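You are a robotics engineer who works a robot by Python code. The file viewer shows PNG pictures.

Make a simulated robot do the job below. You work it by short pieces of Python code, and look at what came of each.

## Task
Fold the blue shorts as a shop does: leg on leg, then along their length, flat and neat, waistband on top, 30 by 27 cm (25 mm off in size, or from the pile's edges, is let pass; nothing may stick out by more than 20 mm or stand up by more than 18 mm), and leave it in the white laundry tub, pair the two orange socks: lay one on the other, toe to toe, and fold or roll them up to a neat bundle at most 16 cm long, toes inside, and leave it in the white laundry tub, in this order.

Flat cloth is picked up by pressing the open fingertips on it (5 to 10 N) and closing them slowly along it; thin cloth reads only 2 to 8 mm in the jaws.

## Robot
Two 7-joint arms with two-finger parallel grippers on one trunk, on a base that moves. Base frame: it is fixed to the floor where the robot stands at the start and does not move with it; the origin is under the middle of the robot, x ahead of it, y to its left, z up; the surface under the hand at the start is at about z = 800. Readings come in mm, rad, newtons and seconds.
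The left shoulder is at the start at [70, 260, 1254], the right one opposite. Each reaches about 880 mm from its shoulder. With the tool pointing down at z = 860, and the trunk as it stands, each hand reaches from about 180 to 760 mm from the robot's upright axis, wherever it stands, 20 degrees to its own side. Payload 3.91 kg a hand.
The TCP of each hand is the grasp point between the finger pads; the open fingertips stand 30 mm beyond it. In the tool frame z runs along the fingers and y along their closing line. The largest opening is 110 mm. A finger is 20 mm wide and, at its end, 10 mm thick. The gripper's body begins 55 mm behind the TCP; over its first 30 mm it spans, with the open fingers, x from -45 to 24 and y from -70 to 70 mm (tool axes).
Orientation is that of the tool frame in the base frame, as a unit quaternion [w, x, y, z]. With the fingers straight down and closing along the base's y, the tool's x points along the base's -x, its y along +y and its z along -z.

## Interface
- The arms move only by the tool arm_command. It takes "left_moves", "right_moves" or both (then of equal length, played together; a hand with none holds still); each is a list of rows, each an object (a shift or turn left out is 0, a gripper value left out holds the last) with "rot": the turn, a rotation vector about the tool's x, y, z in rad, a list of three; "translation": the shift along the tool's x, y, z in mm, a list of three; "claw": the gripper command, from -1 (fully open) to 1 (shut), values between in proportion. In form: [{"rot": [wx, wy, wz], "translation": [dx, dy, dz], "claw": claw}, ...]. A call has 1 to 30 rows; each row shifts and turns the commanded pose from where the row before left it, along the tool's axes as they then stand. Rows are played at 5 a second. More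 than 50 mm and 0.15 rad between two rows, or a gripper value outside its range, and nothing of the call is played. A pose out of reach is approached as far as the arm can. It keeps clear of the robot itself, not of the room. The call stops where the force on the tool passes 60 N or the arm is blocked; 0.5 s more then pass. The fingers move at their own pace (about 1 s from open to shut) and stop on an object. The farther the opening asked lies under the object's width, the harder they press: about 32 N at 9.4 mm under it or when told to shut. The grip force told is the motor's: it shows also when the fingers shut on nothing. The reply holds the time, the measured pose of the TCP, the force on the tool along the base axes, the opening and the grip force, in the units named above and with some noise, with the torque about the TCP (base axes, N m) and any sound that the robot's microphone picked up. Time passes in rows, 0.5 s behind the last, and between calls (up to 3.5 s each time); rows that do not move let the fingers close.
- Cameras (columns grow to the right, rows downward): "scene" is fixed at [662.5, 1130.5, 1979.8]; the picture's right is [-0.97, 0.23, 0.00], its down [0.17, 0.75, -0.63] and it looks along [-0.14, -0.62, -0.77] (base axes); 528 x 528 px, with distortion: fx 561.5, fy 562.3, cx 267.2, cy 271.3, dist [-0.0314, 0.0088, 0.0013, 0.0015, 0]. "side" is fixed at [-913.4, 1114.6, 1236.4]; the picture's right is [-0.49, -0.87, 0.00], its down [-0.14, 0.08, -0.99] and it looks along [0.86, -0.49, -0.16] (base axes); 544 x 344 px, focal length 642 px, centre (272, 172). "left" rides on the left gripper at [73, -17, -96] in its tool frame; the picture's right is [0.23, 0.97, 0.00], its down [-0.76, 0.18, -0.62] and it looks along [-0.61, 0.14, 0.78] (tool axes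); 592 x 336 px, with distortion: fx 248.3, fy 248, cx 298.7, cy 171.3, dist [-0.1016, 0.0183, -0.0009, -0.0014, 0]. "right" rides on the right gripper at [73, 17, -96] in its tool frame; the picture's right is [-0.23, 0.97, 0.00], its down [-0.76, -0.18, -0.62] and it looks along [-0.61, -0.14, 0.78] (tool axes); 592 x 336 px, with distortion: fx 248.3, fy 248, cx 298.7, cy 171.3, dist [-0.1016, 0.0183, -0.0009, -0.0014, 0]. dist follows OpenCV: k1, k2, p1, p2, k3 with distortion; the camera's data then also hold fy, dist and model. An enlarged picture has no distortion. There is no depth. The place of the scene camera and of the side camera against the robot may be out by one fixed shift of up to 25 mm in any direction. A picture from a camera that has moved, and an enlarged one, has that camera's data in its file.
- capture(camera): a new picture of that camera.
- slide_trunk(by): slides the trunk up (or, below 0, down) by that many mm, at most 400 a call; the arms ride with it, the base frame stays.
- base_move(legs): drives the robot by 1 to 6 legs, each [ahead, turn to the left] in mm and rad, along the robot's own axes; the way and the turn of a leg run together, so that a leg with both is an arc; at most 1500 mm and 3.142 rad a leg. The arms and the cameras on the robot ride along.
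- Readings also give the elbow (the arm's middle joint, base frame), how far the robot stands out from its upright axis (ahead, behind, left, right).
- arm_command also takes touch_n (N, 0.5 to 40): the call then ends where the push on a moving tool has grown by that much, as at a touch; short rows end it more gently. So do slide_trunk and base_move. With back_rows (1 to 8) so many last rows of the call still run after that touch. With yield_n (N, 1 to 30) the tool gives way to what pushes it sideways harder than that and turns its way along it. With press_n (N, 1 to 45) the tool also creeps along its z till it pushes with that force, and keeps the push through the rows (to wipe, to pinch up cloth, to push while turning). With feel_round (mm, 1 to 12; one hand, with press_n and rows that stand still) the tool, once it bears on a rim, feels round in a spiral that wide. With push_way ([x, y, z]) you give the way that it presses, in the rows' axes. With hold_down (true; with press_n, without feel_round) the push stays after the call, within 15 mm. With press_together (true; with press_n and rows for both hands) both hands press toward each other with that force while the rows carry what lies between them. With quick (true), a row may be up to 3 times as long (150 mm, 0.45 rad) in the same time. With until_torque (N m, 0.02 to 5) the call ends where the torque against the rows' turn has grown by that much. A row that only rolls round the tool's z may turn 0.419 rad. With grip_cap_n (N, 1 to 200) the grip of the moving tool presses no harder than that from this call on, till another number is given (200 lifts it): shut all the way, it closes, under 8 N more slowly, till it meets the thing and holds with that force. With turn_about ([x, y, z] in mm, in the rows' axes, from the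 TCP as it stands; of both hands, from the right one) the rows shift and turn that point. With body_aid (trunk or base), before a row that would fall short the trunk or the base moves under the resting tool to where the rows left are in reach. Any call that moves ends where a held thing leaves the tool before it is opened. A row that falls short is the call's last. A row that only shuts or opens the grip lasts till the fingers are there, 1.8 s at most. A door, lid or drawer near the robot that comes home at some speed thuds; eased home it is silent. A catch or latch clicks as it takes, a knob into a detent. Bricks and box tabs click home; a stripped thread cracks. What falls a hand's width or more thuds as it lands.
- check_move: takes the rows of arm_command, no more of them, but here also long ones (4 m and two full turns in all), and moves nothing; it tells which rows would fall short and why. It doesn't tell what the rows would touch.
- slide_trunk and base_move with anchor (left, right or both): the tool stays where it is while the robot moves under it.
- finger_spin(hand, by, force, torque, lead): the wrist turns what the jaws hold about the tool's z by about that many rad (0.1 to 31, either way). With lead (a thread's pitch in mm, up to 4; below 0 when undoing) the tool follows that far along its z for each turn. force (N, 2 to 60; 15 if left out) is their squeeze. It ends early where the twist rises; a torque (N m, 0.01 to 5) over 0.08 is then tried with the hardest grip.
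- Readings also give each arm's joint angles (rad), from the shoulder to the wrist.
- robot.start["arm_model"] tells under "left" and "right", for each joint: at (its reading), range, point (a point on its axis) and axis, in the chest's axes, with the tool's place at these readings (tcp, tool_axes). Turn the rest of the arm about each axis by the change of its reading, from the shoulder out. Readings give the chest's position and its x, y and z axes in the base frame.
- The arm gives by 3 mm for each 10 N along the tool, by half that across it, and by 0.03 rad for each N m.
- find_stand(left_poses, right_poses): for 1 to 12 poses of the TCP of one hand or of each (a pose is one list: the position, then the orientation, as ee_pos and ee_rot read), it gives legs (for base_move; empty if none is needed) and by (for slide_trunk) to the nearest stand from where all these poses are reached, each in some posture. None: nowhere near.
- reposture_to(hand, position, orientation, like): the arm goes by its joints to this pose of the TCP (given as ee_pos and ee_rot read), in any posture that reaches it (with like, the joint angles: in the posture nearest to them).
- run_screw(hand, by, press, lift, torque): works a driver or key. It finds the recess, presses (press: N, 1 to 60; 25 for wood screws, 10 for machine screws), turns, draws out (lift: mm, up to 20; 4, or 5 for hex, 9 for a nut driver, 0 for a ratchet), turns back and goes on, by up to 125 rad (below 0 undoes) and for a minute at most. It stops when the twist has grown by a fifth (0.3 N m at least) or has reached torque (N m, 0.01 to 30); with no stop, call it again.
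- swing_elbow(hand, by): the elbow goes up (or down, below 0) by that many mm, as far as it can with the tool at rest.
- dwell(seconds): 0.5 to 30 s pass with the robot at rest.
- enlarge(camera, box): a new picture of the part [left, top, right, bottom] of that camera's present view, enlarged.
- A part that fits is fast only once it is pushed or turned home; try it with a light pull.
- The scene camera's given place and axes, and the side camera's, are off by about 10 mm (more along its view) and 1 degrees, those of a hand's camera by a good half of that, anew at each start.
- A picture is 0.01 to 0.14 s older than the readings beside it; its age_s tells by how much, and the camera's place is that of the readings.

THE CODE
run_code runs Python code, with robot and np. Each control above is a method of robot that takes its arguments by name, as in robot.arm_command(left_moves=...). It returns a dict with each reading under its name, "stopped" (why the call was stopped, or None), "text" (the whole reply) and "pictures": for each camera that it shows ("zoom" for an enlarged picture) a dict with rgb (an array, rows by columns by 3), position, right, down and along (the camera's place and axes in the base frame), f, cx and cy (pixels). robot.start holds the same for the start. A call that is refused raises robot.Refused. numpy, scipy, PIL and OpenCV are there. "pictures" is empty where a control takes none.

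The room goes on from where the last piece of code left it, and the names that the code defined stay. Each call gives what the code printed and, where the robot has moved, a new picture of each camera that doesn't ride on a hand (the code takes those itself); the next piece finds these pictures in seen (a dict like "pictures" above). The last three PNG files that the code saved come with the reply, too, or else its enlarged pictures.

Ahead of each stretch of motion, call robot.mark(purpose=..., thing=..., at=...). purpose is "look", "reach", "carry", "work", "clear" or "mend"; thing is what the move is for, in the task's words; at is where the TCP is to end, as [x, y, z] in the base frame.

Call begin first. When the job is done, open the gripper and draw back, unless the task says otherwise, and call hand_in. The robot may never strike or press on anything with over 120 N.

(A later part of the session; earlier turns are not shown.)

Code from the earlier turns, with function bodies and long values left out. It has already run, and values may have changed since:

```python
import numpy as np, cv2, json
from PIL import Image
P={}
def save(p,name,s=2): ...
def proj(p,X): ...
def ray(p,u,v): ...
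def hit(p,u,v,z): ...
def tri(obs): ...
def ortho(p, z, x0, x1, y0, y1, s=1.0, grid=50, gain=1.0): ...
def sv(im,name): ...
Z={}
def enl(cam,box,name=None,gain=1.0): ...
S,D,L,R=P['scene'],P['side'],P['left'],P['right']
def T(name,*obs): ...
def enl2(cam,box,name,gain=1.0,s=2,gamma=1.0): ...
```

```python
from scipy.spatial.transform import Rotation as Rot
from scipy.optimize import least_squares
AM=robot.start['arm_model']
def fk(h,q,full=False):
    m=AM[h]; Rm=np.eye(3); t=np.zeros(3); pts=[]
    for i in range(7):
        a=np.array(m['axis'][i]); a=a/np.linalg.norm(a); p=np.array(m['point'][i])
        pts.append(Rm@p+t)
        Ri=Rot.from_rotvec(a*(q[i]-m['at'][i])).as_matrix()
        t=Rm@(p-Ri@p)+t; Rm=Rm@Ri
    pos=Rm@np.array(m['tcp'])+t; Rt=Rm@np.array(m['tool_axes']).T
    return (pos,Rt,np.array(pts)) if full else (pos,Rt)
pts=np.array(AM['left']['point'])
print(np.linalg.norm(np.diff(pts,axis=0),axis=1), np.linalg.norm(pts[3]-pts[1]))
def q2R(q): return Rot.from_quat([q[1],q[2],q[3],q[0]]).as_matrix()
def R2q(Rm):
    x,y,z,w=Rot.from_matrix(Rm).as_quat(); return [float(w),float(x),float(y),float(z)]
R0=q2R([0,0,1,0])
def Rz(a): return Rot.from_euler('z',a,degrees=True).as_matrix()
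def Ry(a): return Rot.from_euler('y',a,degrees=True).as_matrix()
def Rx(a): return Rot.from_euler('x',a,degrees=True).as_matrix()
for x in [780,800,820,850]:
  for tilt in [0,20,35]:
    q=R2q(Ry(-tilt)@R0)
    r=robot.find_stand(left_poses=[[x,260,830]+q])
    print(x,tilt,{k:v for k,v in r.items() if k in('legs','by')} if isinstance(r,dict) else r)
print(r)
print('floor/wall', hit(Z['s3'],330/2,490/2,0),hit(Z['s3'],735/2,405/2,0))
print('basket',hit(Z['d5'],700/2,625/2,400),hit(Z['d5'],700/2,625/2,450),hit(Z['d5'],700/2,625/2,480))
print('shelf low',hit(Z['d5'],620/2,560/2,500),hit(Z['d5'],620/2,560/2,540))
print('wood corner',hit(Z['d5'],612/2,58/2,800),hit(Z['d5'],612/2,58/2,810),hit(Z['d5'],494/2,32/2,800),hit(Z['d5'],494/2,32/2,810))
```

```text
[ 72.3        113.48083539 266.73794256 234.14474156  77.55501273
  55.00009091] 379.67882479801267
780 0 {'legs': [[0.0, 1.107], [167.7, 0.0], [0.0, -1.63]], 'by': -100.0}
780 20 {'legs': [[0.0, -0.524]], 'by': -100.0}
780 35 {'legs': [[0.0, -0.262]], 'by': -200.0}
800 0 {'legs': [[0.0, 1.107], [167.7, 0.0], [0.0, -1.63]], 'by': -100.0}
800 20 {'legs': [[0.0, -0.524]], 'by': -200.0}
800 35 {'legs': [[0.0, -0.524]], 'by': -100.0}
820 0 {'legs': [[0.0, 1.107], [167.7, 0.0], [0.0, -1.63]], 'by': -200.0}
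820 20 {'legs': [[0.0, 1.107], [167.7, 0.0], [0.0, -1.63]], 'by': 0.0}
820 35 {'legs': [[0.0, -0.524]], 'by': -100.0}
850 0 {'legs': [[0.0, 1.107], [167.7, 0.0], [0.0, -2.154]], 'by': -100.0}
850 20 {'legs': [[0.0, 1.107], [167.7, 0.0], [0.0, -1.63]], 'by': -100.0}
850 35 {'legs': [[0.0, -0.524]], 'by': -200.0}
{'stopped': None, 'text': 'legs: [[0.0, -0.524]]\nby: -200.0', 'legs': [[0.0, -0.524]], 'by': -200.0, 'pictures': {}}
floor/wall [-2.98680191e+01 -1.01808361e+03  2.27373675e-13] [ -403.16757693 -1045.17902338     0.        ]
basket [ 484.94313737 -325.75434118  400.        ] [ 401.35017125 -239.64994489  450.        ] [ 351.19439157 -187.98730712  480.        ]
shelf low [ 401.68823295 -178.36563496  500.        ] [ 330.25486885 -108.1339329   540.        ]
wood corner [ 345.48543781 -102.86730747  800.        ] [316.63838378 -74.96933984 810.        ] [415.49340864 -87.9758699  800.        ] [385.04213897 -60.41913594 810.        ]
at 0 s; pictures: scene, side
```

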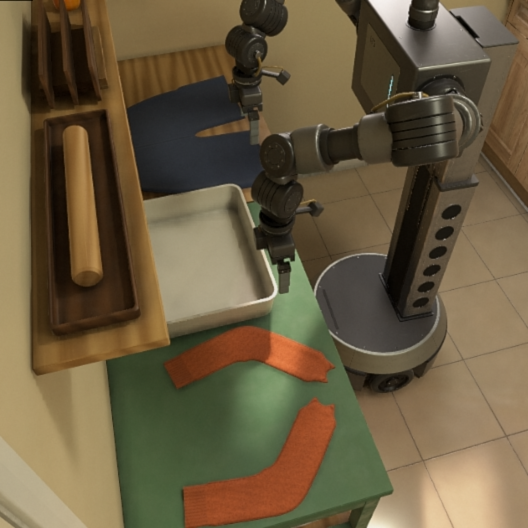

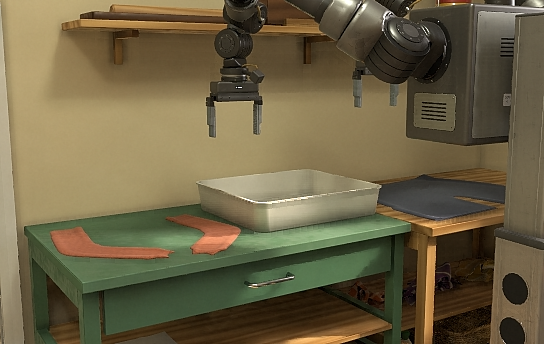

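```python
def ticks(im,s,step=50):
    im=cv2.resize(im,None,fx=s,fy=s,interpolation=cv2.INTER_CUBIC)
    return im
def fingerpts(pos,Rm,gap=110):
    out=[]
    for sy in(-1,1):
        for sx in(-1,1):
            for yy in (gap/2,gap/2+10):
                out.append(np.array(pos)+Rm@np.array([sx*10,sy*yy,30]))
    return np.array(out)
def draw(p,pts,s=2,gain=1.0,col=(255,0,0)):
    im=np.clip(p['rgb']*gain,0,255).astype(np.uint8); im=cv2.resize(im,None,fx=s,fy=s,interpolation=cv2.INTER_CUBIC)
    for u,v in proj(p,pts):
        if abs(u)<5000: cv2.circle(im,(int(round((u+.5)*s-.5)),int(round((v+.5)*s-.5))),2,col,-1)
    return im
st=robot.start
FL=fingerpts(st['left_ee_pos'],R0); FR=fingerpts(st['right_ee_pos'],R0)
Z['lf']=enl('left',[150,50,450,220]); Z['rf']=enl('right',[170,50,470,220])
sv(draw(Z['lf'],FL,2.5,1.3),'z1.png'); sv(draw(Z['rf'],FR,2.5,1.3),'z2.png')
Z['df']=enl('side',[195,50,415,160]); sv(draw(Z['df'],np.vstack([FL,FR]),2.5,1.2),'z3.png')
```

```text
at 0 s; pictures: z1.png, z2.png, z3.png
```

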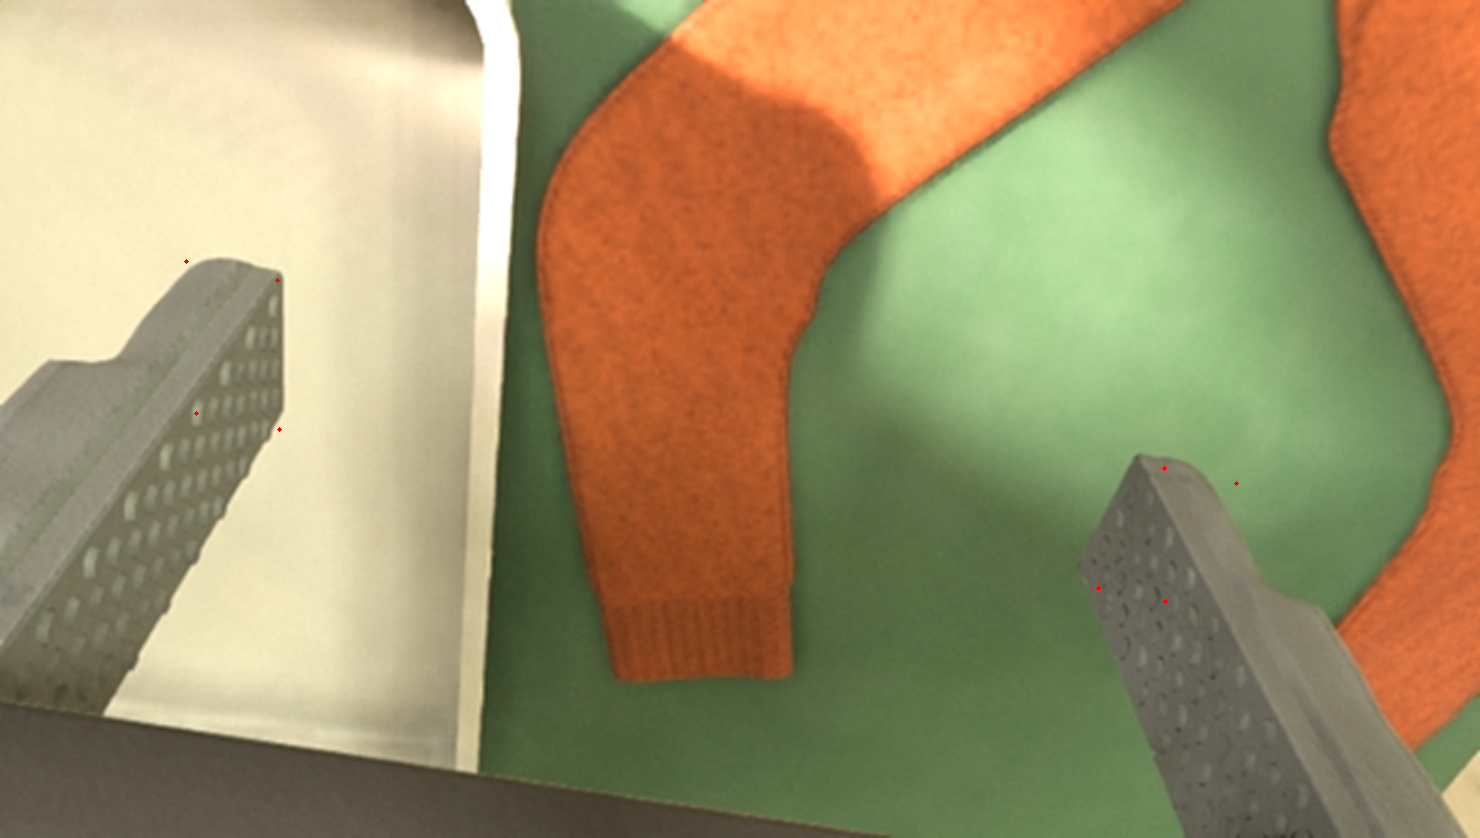

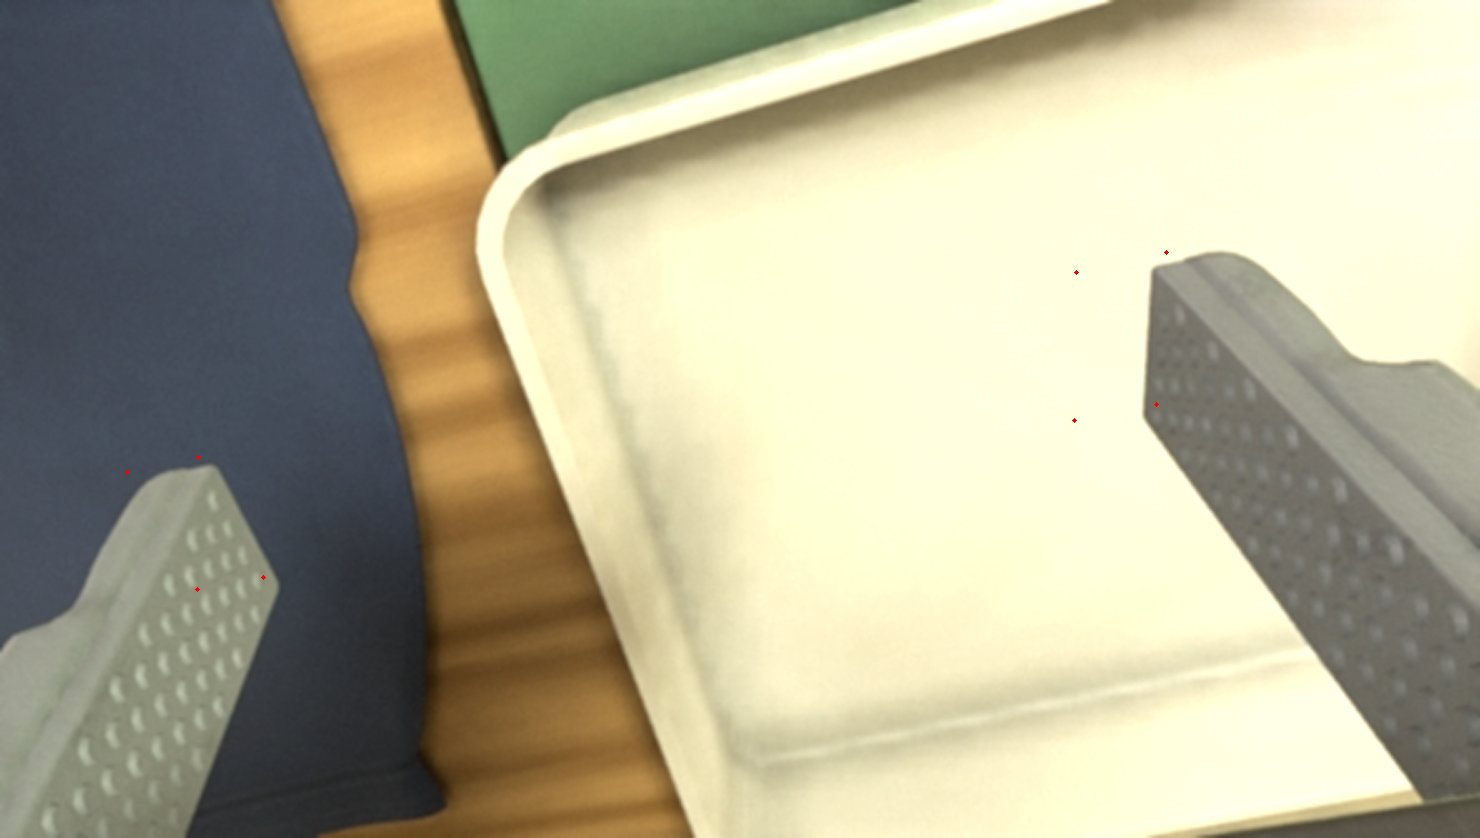

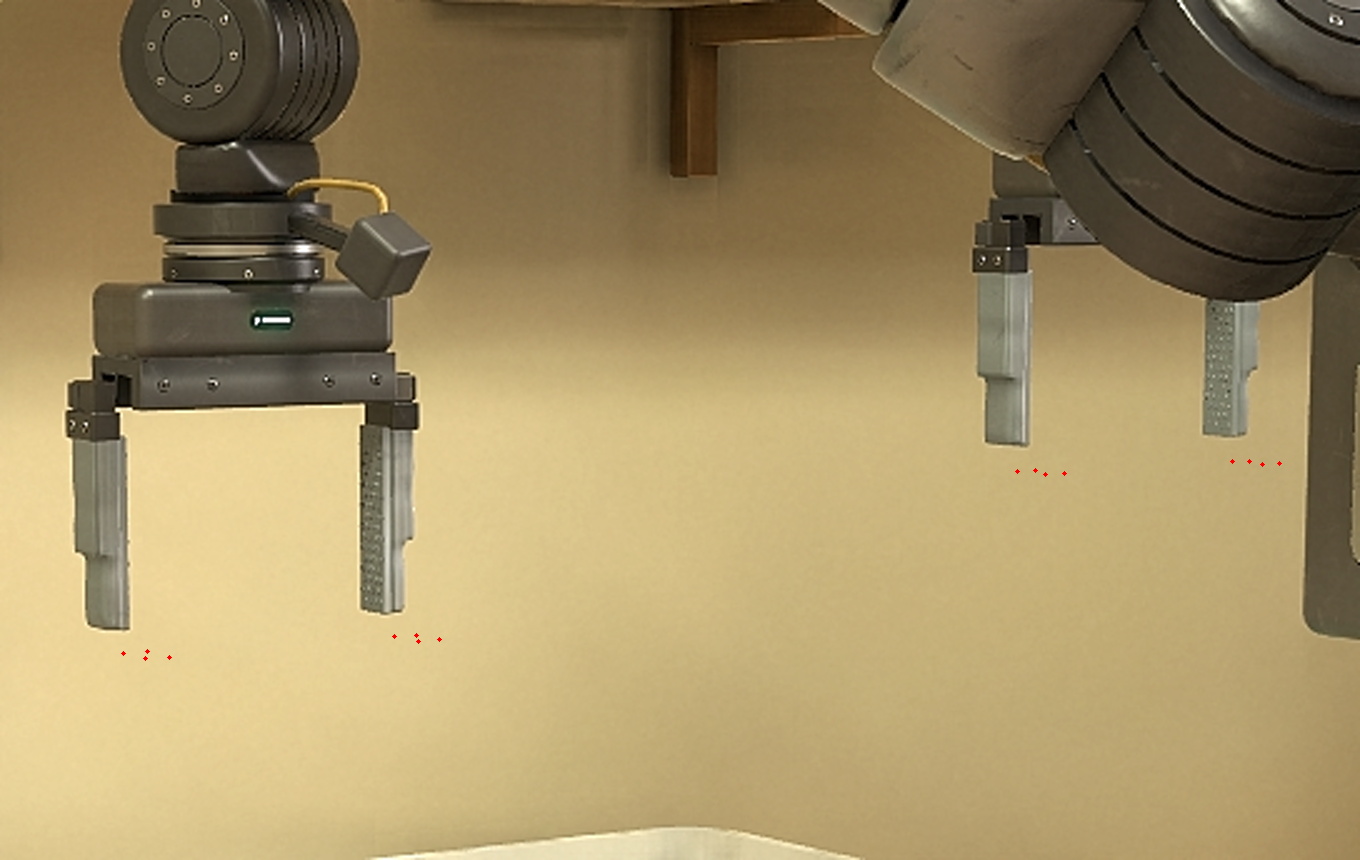

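```python
Z['sf']=enl('scene',[230,220,350,340]); sv(draw(Z['sf'],FL,2,1.2),'z1.png')
Z['sg']=enl('scene',[185,70,285,170]); sv(draw(Z['sg'],FR,2,1.4),'z2.png')
Z['sh']=enl('scene',[150,270,408,528]); sv(draw(Z['sh'],FR,2,1.2),'z3.png')
```

```text
at 0 s; pictures: z1.png, z2.png, z3.png
```

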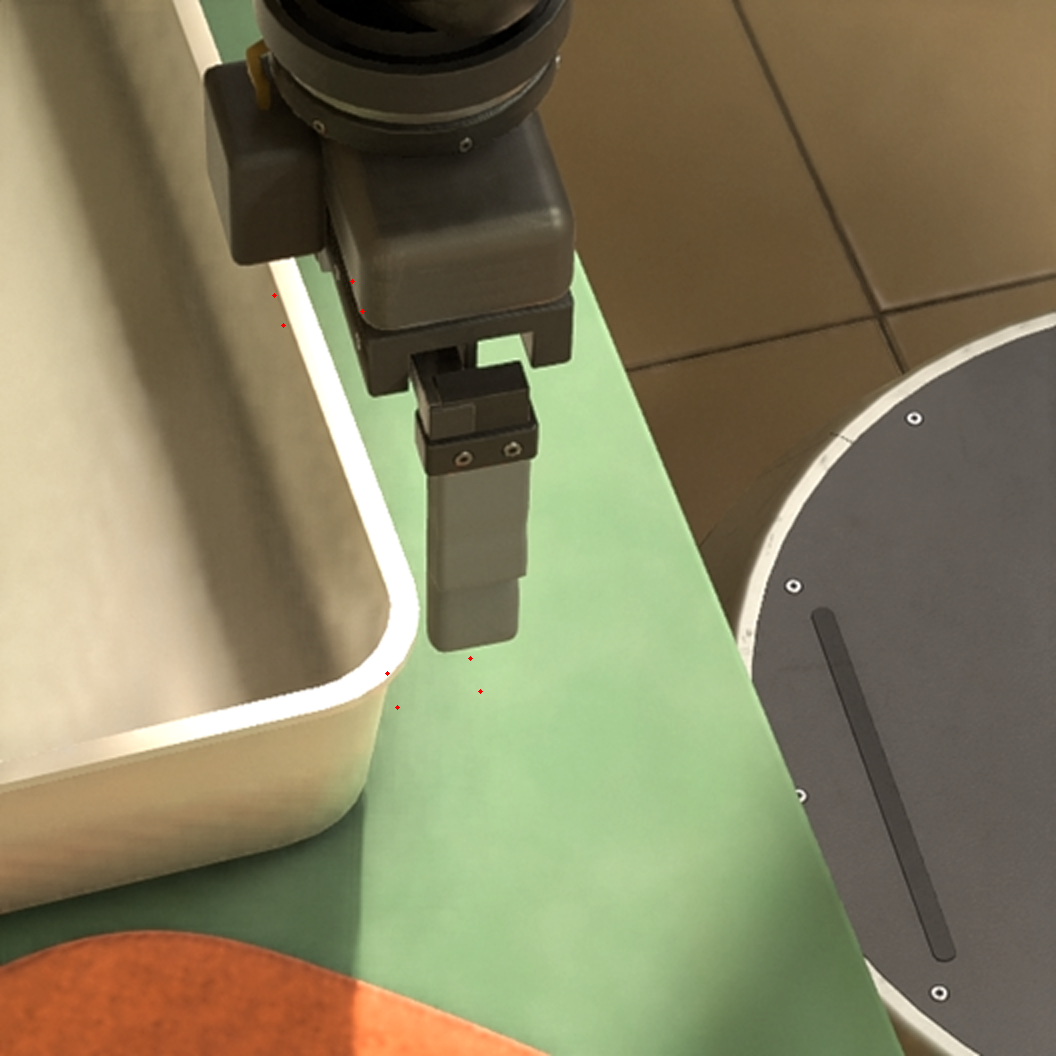

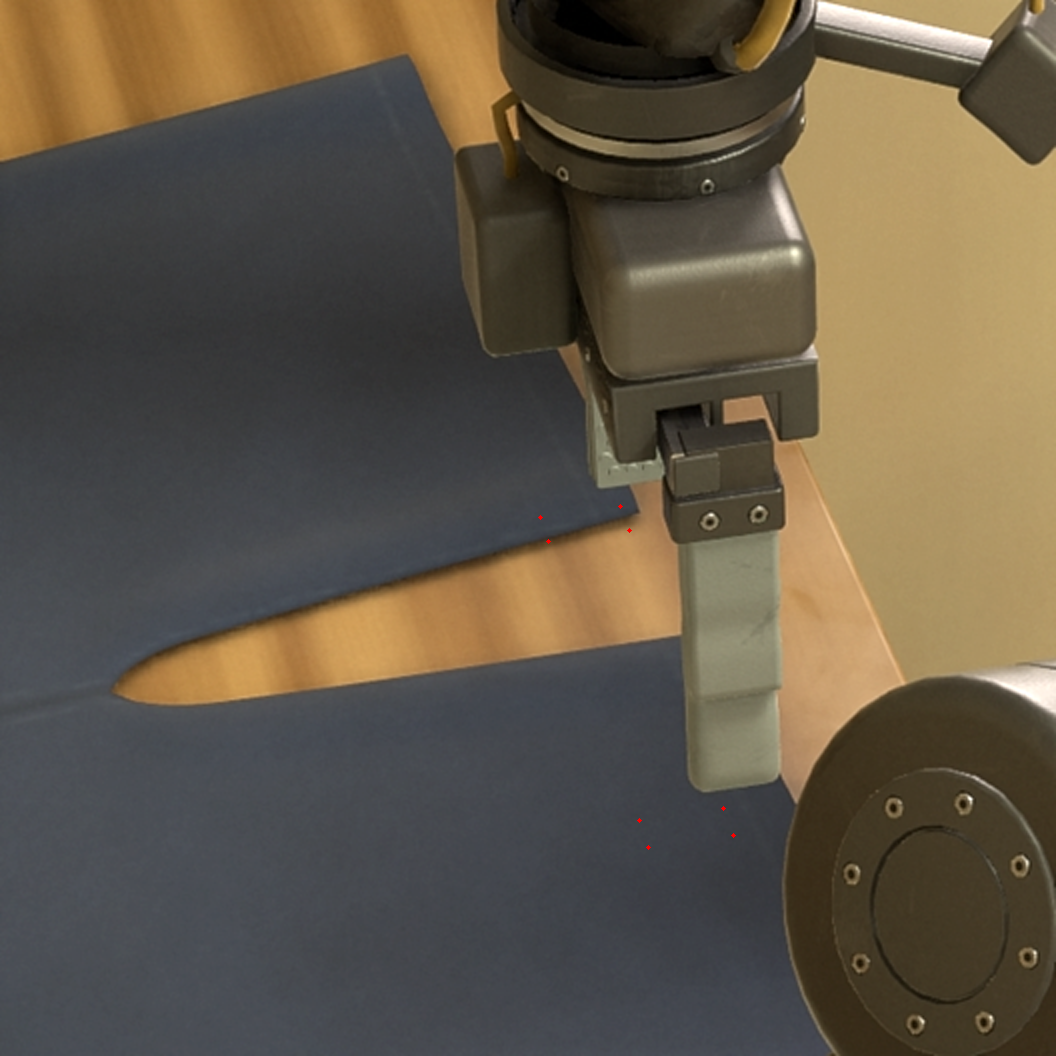

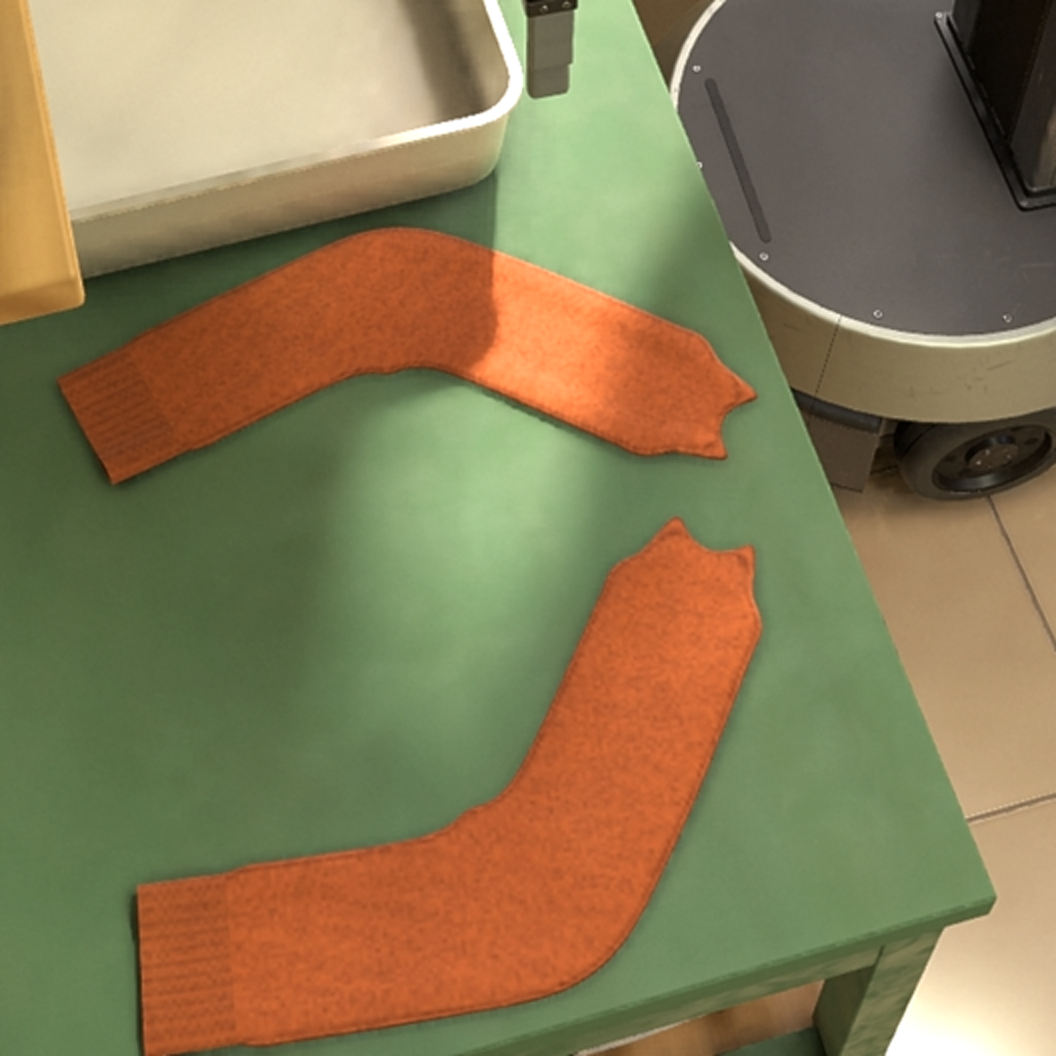

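```python
Z['l2']=enl('left',[370,0,592,126]); sv(draw(Z['l2'],FL,2.5,1.2),'z1.png')
Z['r2']=enl('right',[0,0,280,160]); sv(draw(Z['r2'],FR,2.5,1.5),'z2.png')
Z['r3']=enl('right',[40,150,340,320]); sv(draw(Z['r3'],FR,2.5,1.7),'z3.png')
```

```text
at 0 s; pictures: z1.png, z2.png, z3.png
```

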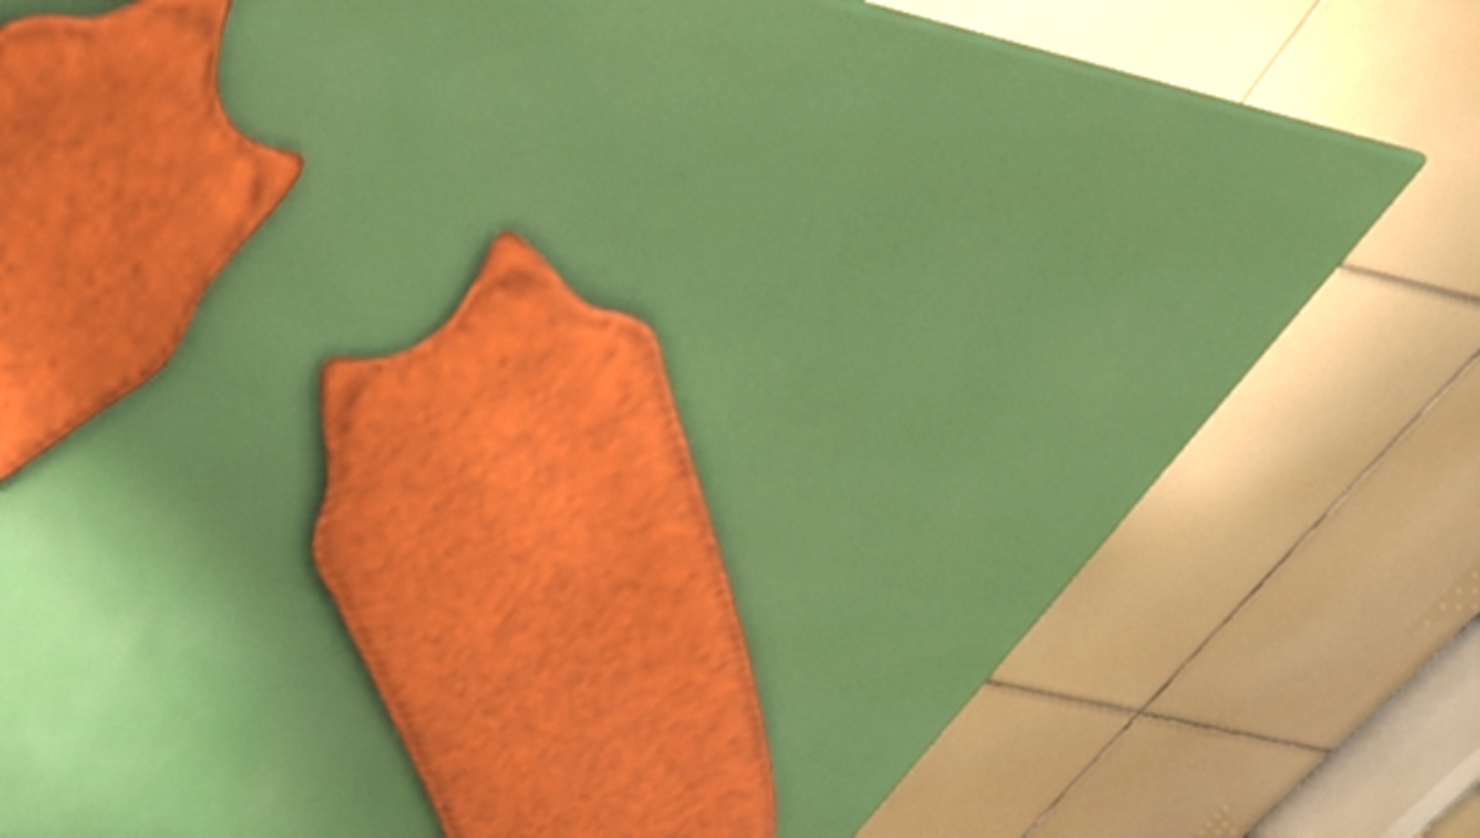

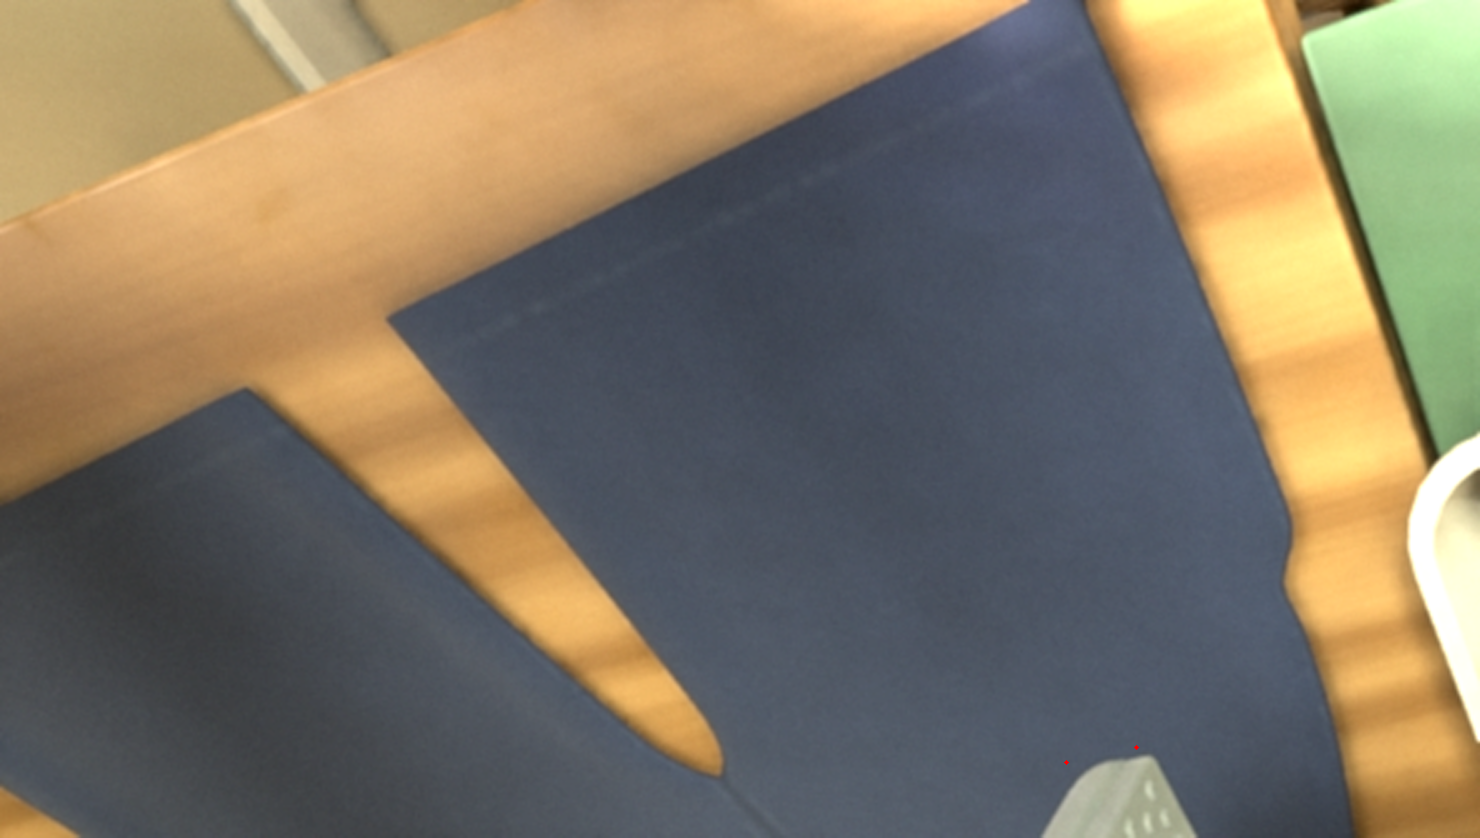

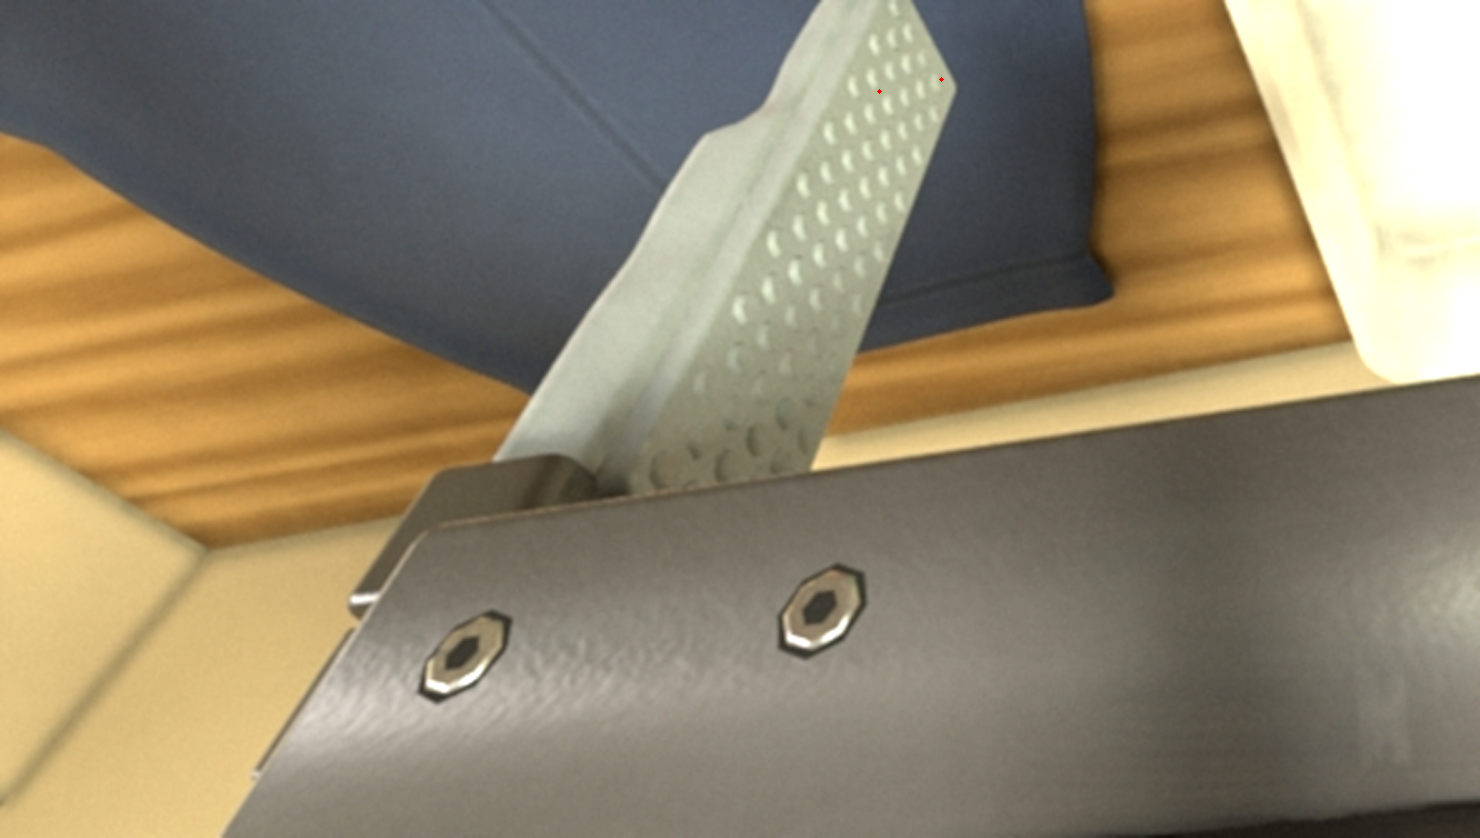

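```python
CAL={c:np.zeros(6) for c in['scene','side','left','right']}
def cor(p,cam,c=None):
    c=CAL[cam] if c is None else c
    B=np.stack([p['right'],p['down'],p['along']],1)
    U,_,Vt=np.linalg.svd(B); B=U@Vt
    B2=B@Rot.from_rotvec(np.radians(c[3:])).as_matrix()
    q=dict(p); q['position']=p['position']+B@c[:3]; q['right'],q['down'],q['along']=B2.T
    return q
OBS=[] # (cam,pic,u,v,name or 3D,sigma_px)
def ob(cam,p,u,v,s,what,sig=1.5): OBS.append((cam,p,(u+.5)/s-.5,(v+.5)/s-.5,what,sig))
def tp(h,v): return np.array(st[h+'_ee_pos'])+R0@np.array(v,float)
# hand cams: inner tip corners
ob('left',Z['lf'],283,273,2.5,tp('left',[10,-55,30]));ob('left',Z['lf'],284,412,2.5,tp('left',[-10,-55,30]),2.5)
ob('left',Z['lf'],1139,454,2.5,tp('left',[10,55,30]));ob('left',Z['lf'],1078,568,2.5,tp('left',[-10,55,30]))
ob('right',Z['rf'],1153,267,2.5,tp('right',[10,55,30]));ob('right',Z['rf'],1144,415,2.5,tp('right',[-10,55,30]))
ob('right',Z['rf'],214,464,2.5,tp('right',[10,-55,30]));ob('right',Z['rf'],280,585,2.5,tp('right',[-10,-55,30]))
# side: centres of tips
ob('side',Z['df'],108,628,2.5,tp('left',[0,60,30]));ob('side',Z['df'],382,612,2.5,tp('left',[0,-60,30]))
ob('side',Z['df'],1007,444,2.5,tp('right',[0,60,30]));ob('side',Z['df'],1225,435,2.5,tp('right',[0,-60,30]))
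ob('scene',Z['sf'],475,647,2,tp('left',[0,64,29]),2);ob('scene',Z['sg'],736,788,2,tp('right',[0,64,29]),2)
ob('scene',Z['sg'],598,488,2,tp('right',[-10,-55,30]),2)
ob('scene',Z['sh'],995,897,2,'gFL');ob('side',Z['d4'],285,473,2,'gFL');ob('left',Z['l2'],1426,156,2.5,'gFL')
ob('scene',Z['sh'],677,517,2,'A1');ob('side',Z['d4'],702,329,2,'A1');ob('left',Z['l2'],324,360,2.5,'A1',3)
ob('scene',Z['sh'],753,546,2,'A2');ob('side',Z['d4'],678,355,2,'A2');ob('left',Z['l2'],507,231,2.5,'A2',3)
ob('scene',Z['sh'],726,458,2,'B1');ob('side',Z['d4'],781,339,2,'B1');ob('left',Z['l2'],302,158,2.5,'B1',3)
ob('scene',Z['sh'],113,484,2,'Bc1');ob('side',Z['d4'],658,179,2,'Bc1',2);ob('left',Z['lf'],793,676,2.5,'Bc1',2)
ob('scene',Z['sh'],58,380,2,'Bc2');ob('side',Z['d4'],750,160,2,'Bc2',3);ob('left',Z['lf'],615,680,2.5,'Bc2',2)
ob('scene',Z['sg'],112,690,2,'crotch',2);ob('side',Z['d2'],901,390,2,'crotch',4);ob('right',Z['r2'],722,777,2.5,'crotch')
ob('scene',Z['sg'],639,513,2,'hemRi',2);ob('right',Z['r2'],246,387,2.5,'hemRi')
ob('side',Z['d1'],451,196,1,'hemLi',2);ob('right',Z['r2'],387,319,2.5,'hemLi')
ob('side',Z['d5'],494,32,2,'gFR');ob('right',Z['r2'],1302,38,2.5,'gFR')
ob('side',Z['d1'],400,80,1,'wBR',2);ob('right',Z['r3'],208,549,2.5,'wBR',2)
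ob('side',Z['d2'],247,512,2,'notchL',5);ob('right',Z['r2'],1284,580,2.5,'notchL',3)
ob('scene',Z['s1'],199,147,1,'notchR',3);ob('right',Z['r3'],48,146,2.5,'notchR',4)
ZPRI={'gFL':'g','gFR':'g','wBR':'g'}
def bundle():
    names=sorted({o[4] for o in OBS if isinstance(o[4],str)})
    X0=[tri([(cor(o[1],o[0]),o[2],o[3]) for o in OBS if isinstance(o[4],str) and o[4]==n])[0] for n in names]
    cams=list(CAL)
    sig={'scene':[14]*3+[.7]*3,'side':[14]*3+[.7]*3,'left':[4]*3+[.4]*3,'right':[4]*3+[.4]*3}
    def f(x,pr=False):
        r=[];C={c:x[6*i:6*i+6] for i,c in enumerate(cams)};X=dict(zip(names,x[25:].reshape(-1,3)))
        for c in cams: r+=list(C[c]/sig[c])
        for cam,p,u,v,w,s in OBS:
            e=proj(cor(p,cam,C[cam]),X[w] if isinstance(w,str) else w)-[u,v]; r+=list(e/s)
            if pr: print(cam,w if isinstance(w,str) else 'tip',np.round(e,1))
        for n in ZPRI: r.append((X[n][2]-x[24])/2)
        r.append((x[24]-800)/8)
        return np.array(r)
    x=np.concatenate([CAL[c] for c in cams]+[[800]]+X0)
    s=least_squares(f,x,loss='soft_l1'); f(s.x,True)
    for i,c in enumerate(cams): CAL[c]=s.x[6*i:6*i+6]; print(c,np.round(CAL[c],2))
    print('table',s.x[24])
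    X=dict(zip(names,s.x[25:].reshape(-1,3)))
    for n in X: print(n,np.round(X[n]))
    return X
X=bundle()
```

```text
left tip [-0.  -0.6]
left tip [0.  1.8]
left tip [ 0.1 -0.7]
left tip [-0.4  0.7]
right tip [-0.3 -1.9]
right tip [-0.2  2.4]
right tip [ 0.  -0.9]
right tip [0.6 1.3]
side tip [-0.3 -0.2]
side tip [-0.7 -0.5]
side tip [0.3 0.4]
side tip [-0.2  0.4]
scene tip [0.4 0. ]
scene tip [ 0.6 -2.2]
scene tip [-0.4  2. ]
scene gFL [-0.4 -0.2]
side gFL [-0.4 -0.2]
left gFL [ 0.  -0.2]
scene A1 [ 0. -0.]
side A1 [0.4 0.2]
left A1 [0.9 1. ]
scene A2 [-0.2  0.3]
side A2 [ 0.2 -0.1]
left A2 [ 0.2 -0.2]
scene B1 [0.1 0.3]
side B1 [1.2 0.1]
left B1 [1.3 1.6]
scene Bc1 [ 0.2 -0. ]
side Bc1 [-1.1 -0.4]
left Bc1 [-0.8 -0.4]
scene Bc2 [-0.   0.2]
side Bc2 [3.  0.3]
left Bc2 [0.5 0.5]
scene crotch [-0.2 -0.1]
side crotch [-0.7  0. ]
right crotch [-0.1 -0.3]
scene hemRi [-0.1 -0.1]
right hemRi [ 0.1 -0.1]
side hemLi [-0.1  0.1]
right hemLi [-0.1  0. ]
side gFR [0.  0.3]
right gFR [0. 0.]
side wBR [ 0.4 -0.6]
right wBR [ 0.5 -0.2]
side notchL [-1.  0.]
right notchL [-0.6 -0.2]
scene notchR [-0.  -0.2]
right notchR [ 0.3 -0.3]
scene [ 6.55  6.97  1.26 -0.19 -0.76  0.08]
side [ 7.42  6.66  8.72 -0.13  0.25  0.06]
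left [ 0.15  2.22 -5.18 -0.13  0.38  0.19]
right [-5.33 -0.87  8.38  0.28  0.08  0.13]
table 799.1385270086173
A1 [436. 589. 803.]
A2 [400. 615. 803.]
B1 [399. 560. 803.]
Bc1 [741. 500. 807.]
Bc2 [764. 424. 804.]
crotch [ 570. -427.  802.]
gFL [336. 823. 799.]
gFR [377. -71. 800.]
hemLi [ 378. -412.  803.]
hemRi [ 385. -490.  794.]
notchL [ 540. -142.  802.]
notchR [ 597. -705.  808.]
wBR [ 960. -975.  799.]
at 0 s; pictures: none, as the robot has not moved
```

```python
a=ortho(cor(P['right'],'right'),805,280,1000,-850,-50,1.3,50,1.6)
b=ortho(cor(Z['s1'],'scene'),805,280,1000,-850,-50,1.3,50,1.6)
sv(a,'z1.png');sv(b,'z2.png')
def H(cam,p,u,v,s,z): return np.round(hit(cor(p,cam),(u+.5)/s-.5,(v+.5)/s-.5,z))
print('hemR outer',H('scene',Z['sg'],408,54,2,808))
print('hemL outer',H('side',Z['d2'],703,640,2,801))
print('waist L',H('right',Z['r3'],1113,295,2.5,805),H('right',Z['r3'],1113,295,2.5,815))
for z in(815,820,825,830): print('waist R',H('side',Z['d2'],588,150,2,z))
print('wood FL',H('side',Z['d5'],612,58,2,799))
Sx,Dx,Lx,Rx_=cor(S,'scene'),cor(D,'side'),cor(L,'left'),cor(R,'right')
T('tub corner near-left',(Sx,548/2,590/2),(cor(Z['d3'],'side'),400/2,307/2),(Lx,488/2,66/2),(Rx_,1131/2,14/2))
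T('tub corner near-right',(Sx,476/2,373/2),(cor(Z['d3'],'side'),985/2,225/2),(Rx_,541/2,162/2))
T('shelf corner',(Sx,338/2,686/2),(Dx,81,21))
sv(np.hstack([ortho(Rx_,890,400,950,-150,450,1.2,50,1.0),ortho(Rx_,803,400,950,-150,450,1.2,50,1.0)]),'z3.png')
```

```text
hemR outer [ 416. -758.  808.]
hemL outer [ 365. -149.  801.]
waist L [ 837. -202.  805.] [ 827. -197.  815.]
waist R [ 888. -595.  815.]
waist R [ 866. -575.  820.]
waist R [ 844. -554.  825.]
waist R [ 822. -534.  830.]
wood FL [312. -88. 799.]
tub corner near-left [472. 344. 884.] [np.float64(3.9), np.float64(1.8), np.float64(4.5), np.float64(0.5)]
tub corner near-right [490. -55. 886.] [np.float64(2.1), np.float64(2.1), np.float64(2.8)]
shelf corner [ 705.  713. 1330.] [np.float64(2.1), np.float64(2.1)]
at 0 s; pictures: z1.png, z2.png, z3.png
```

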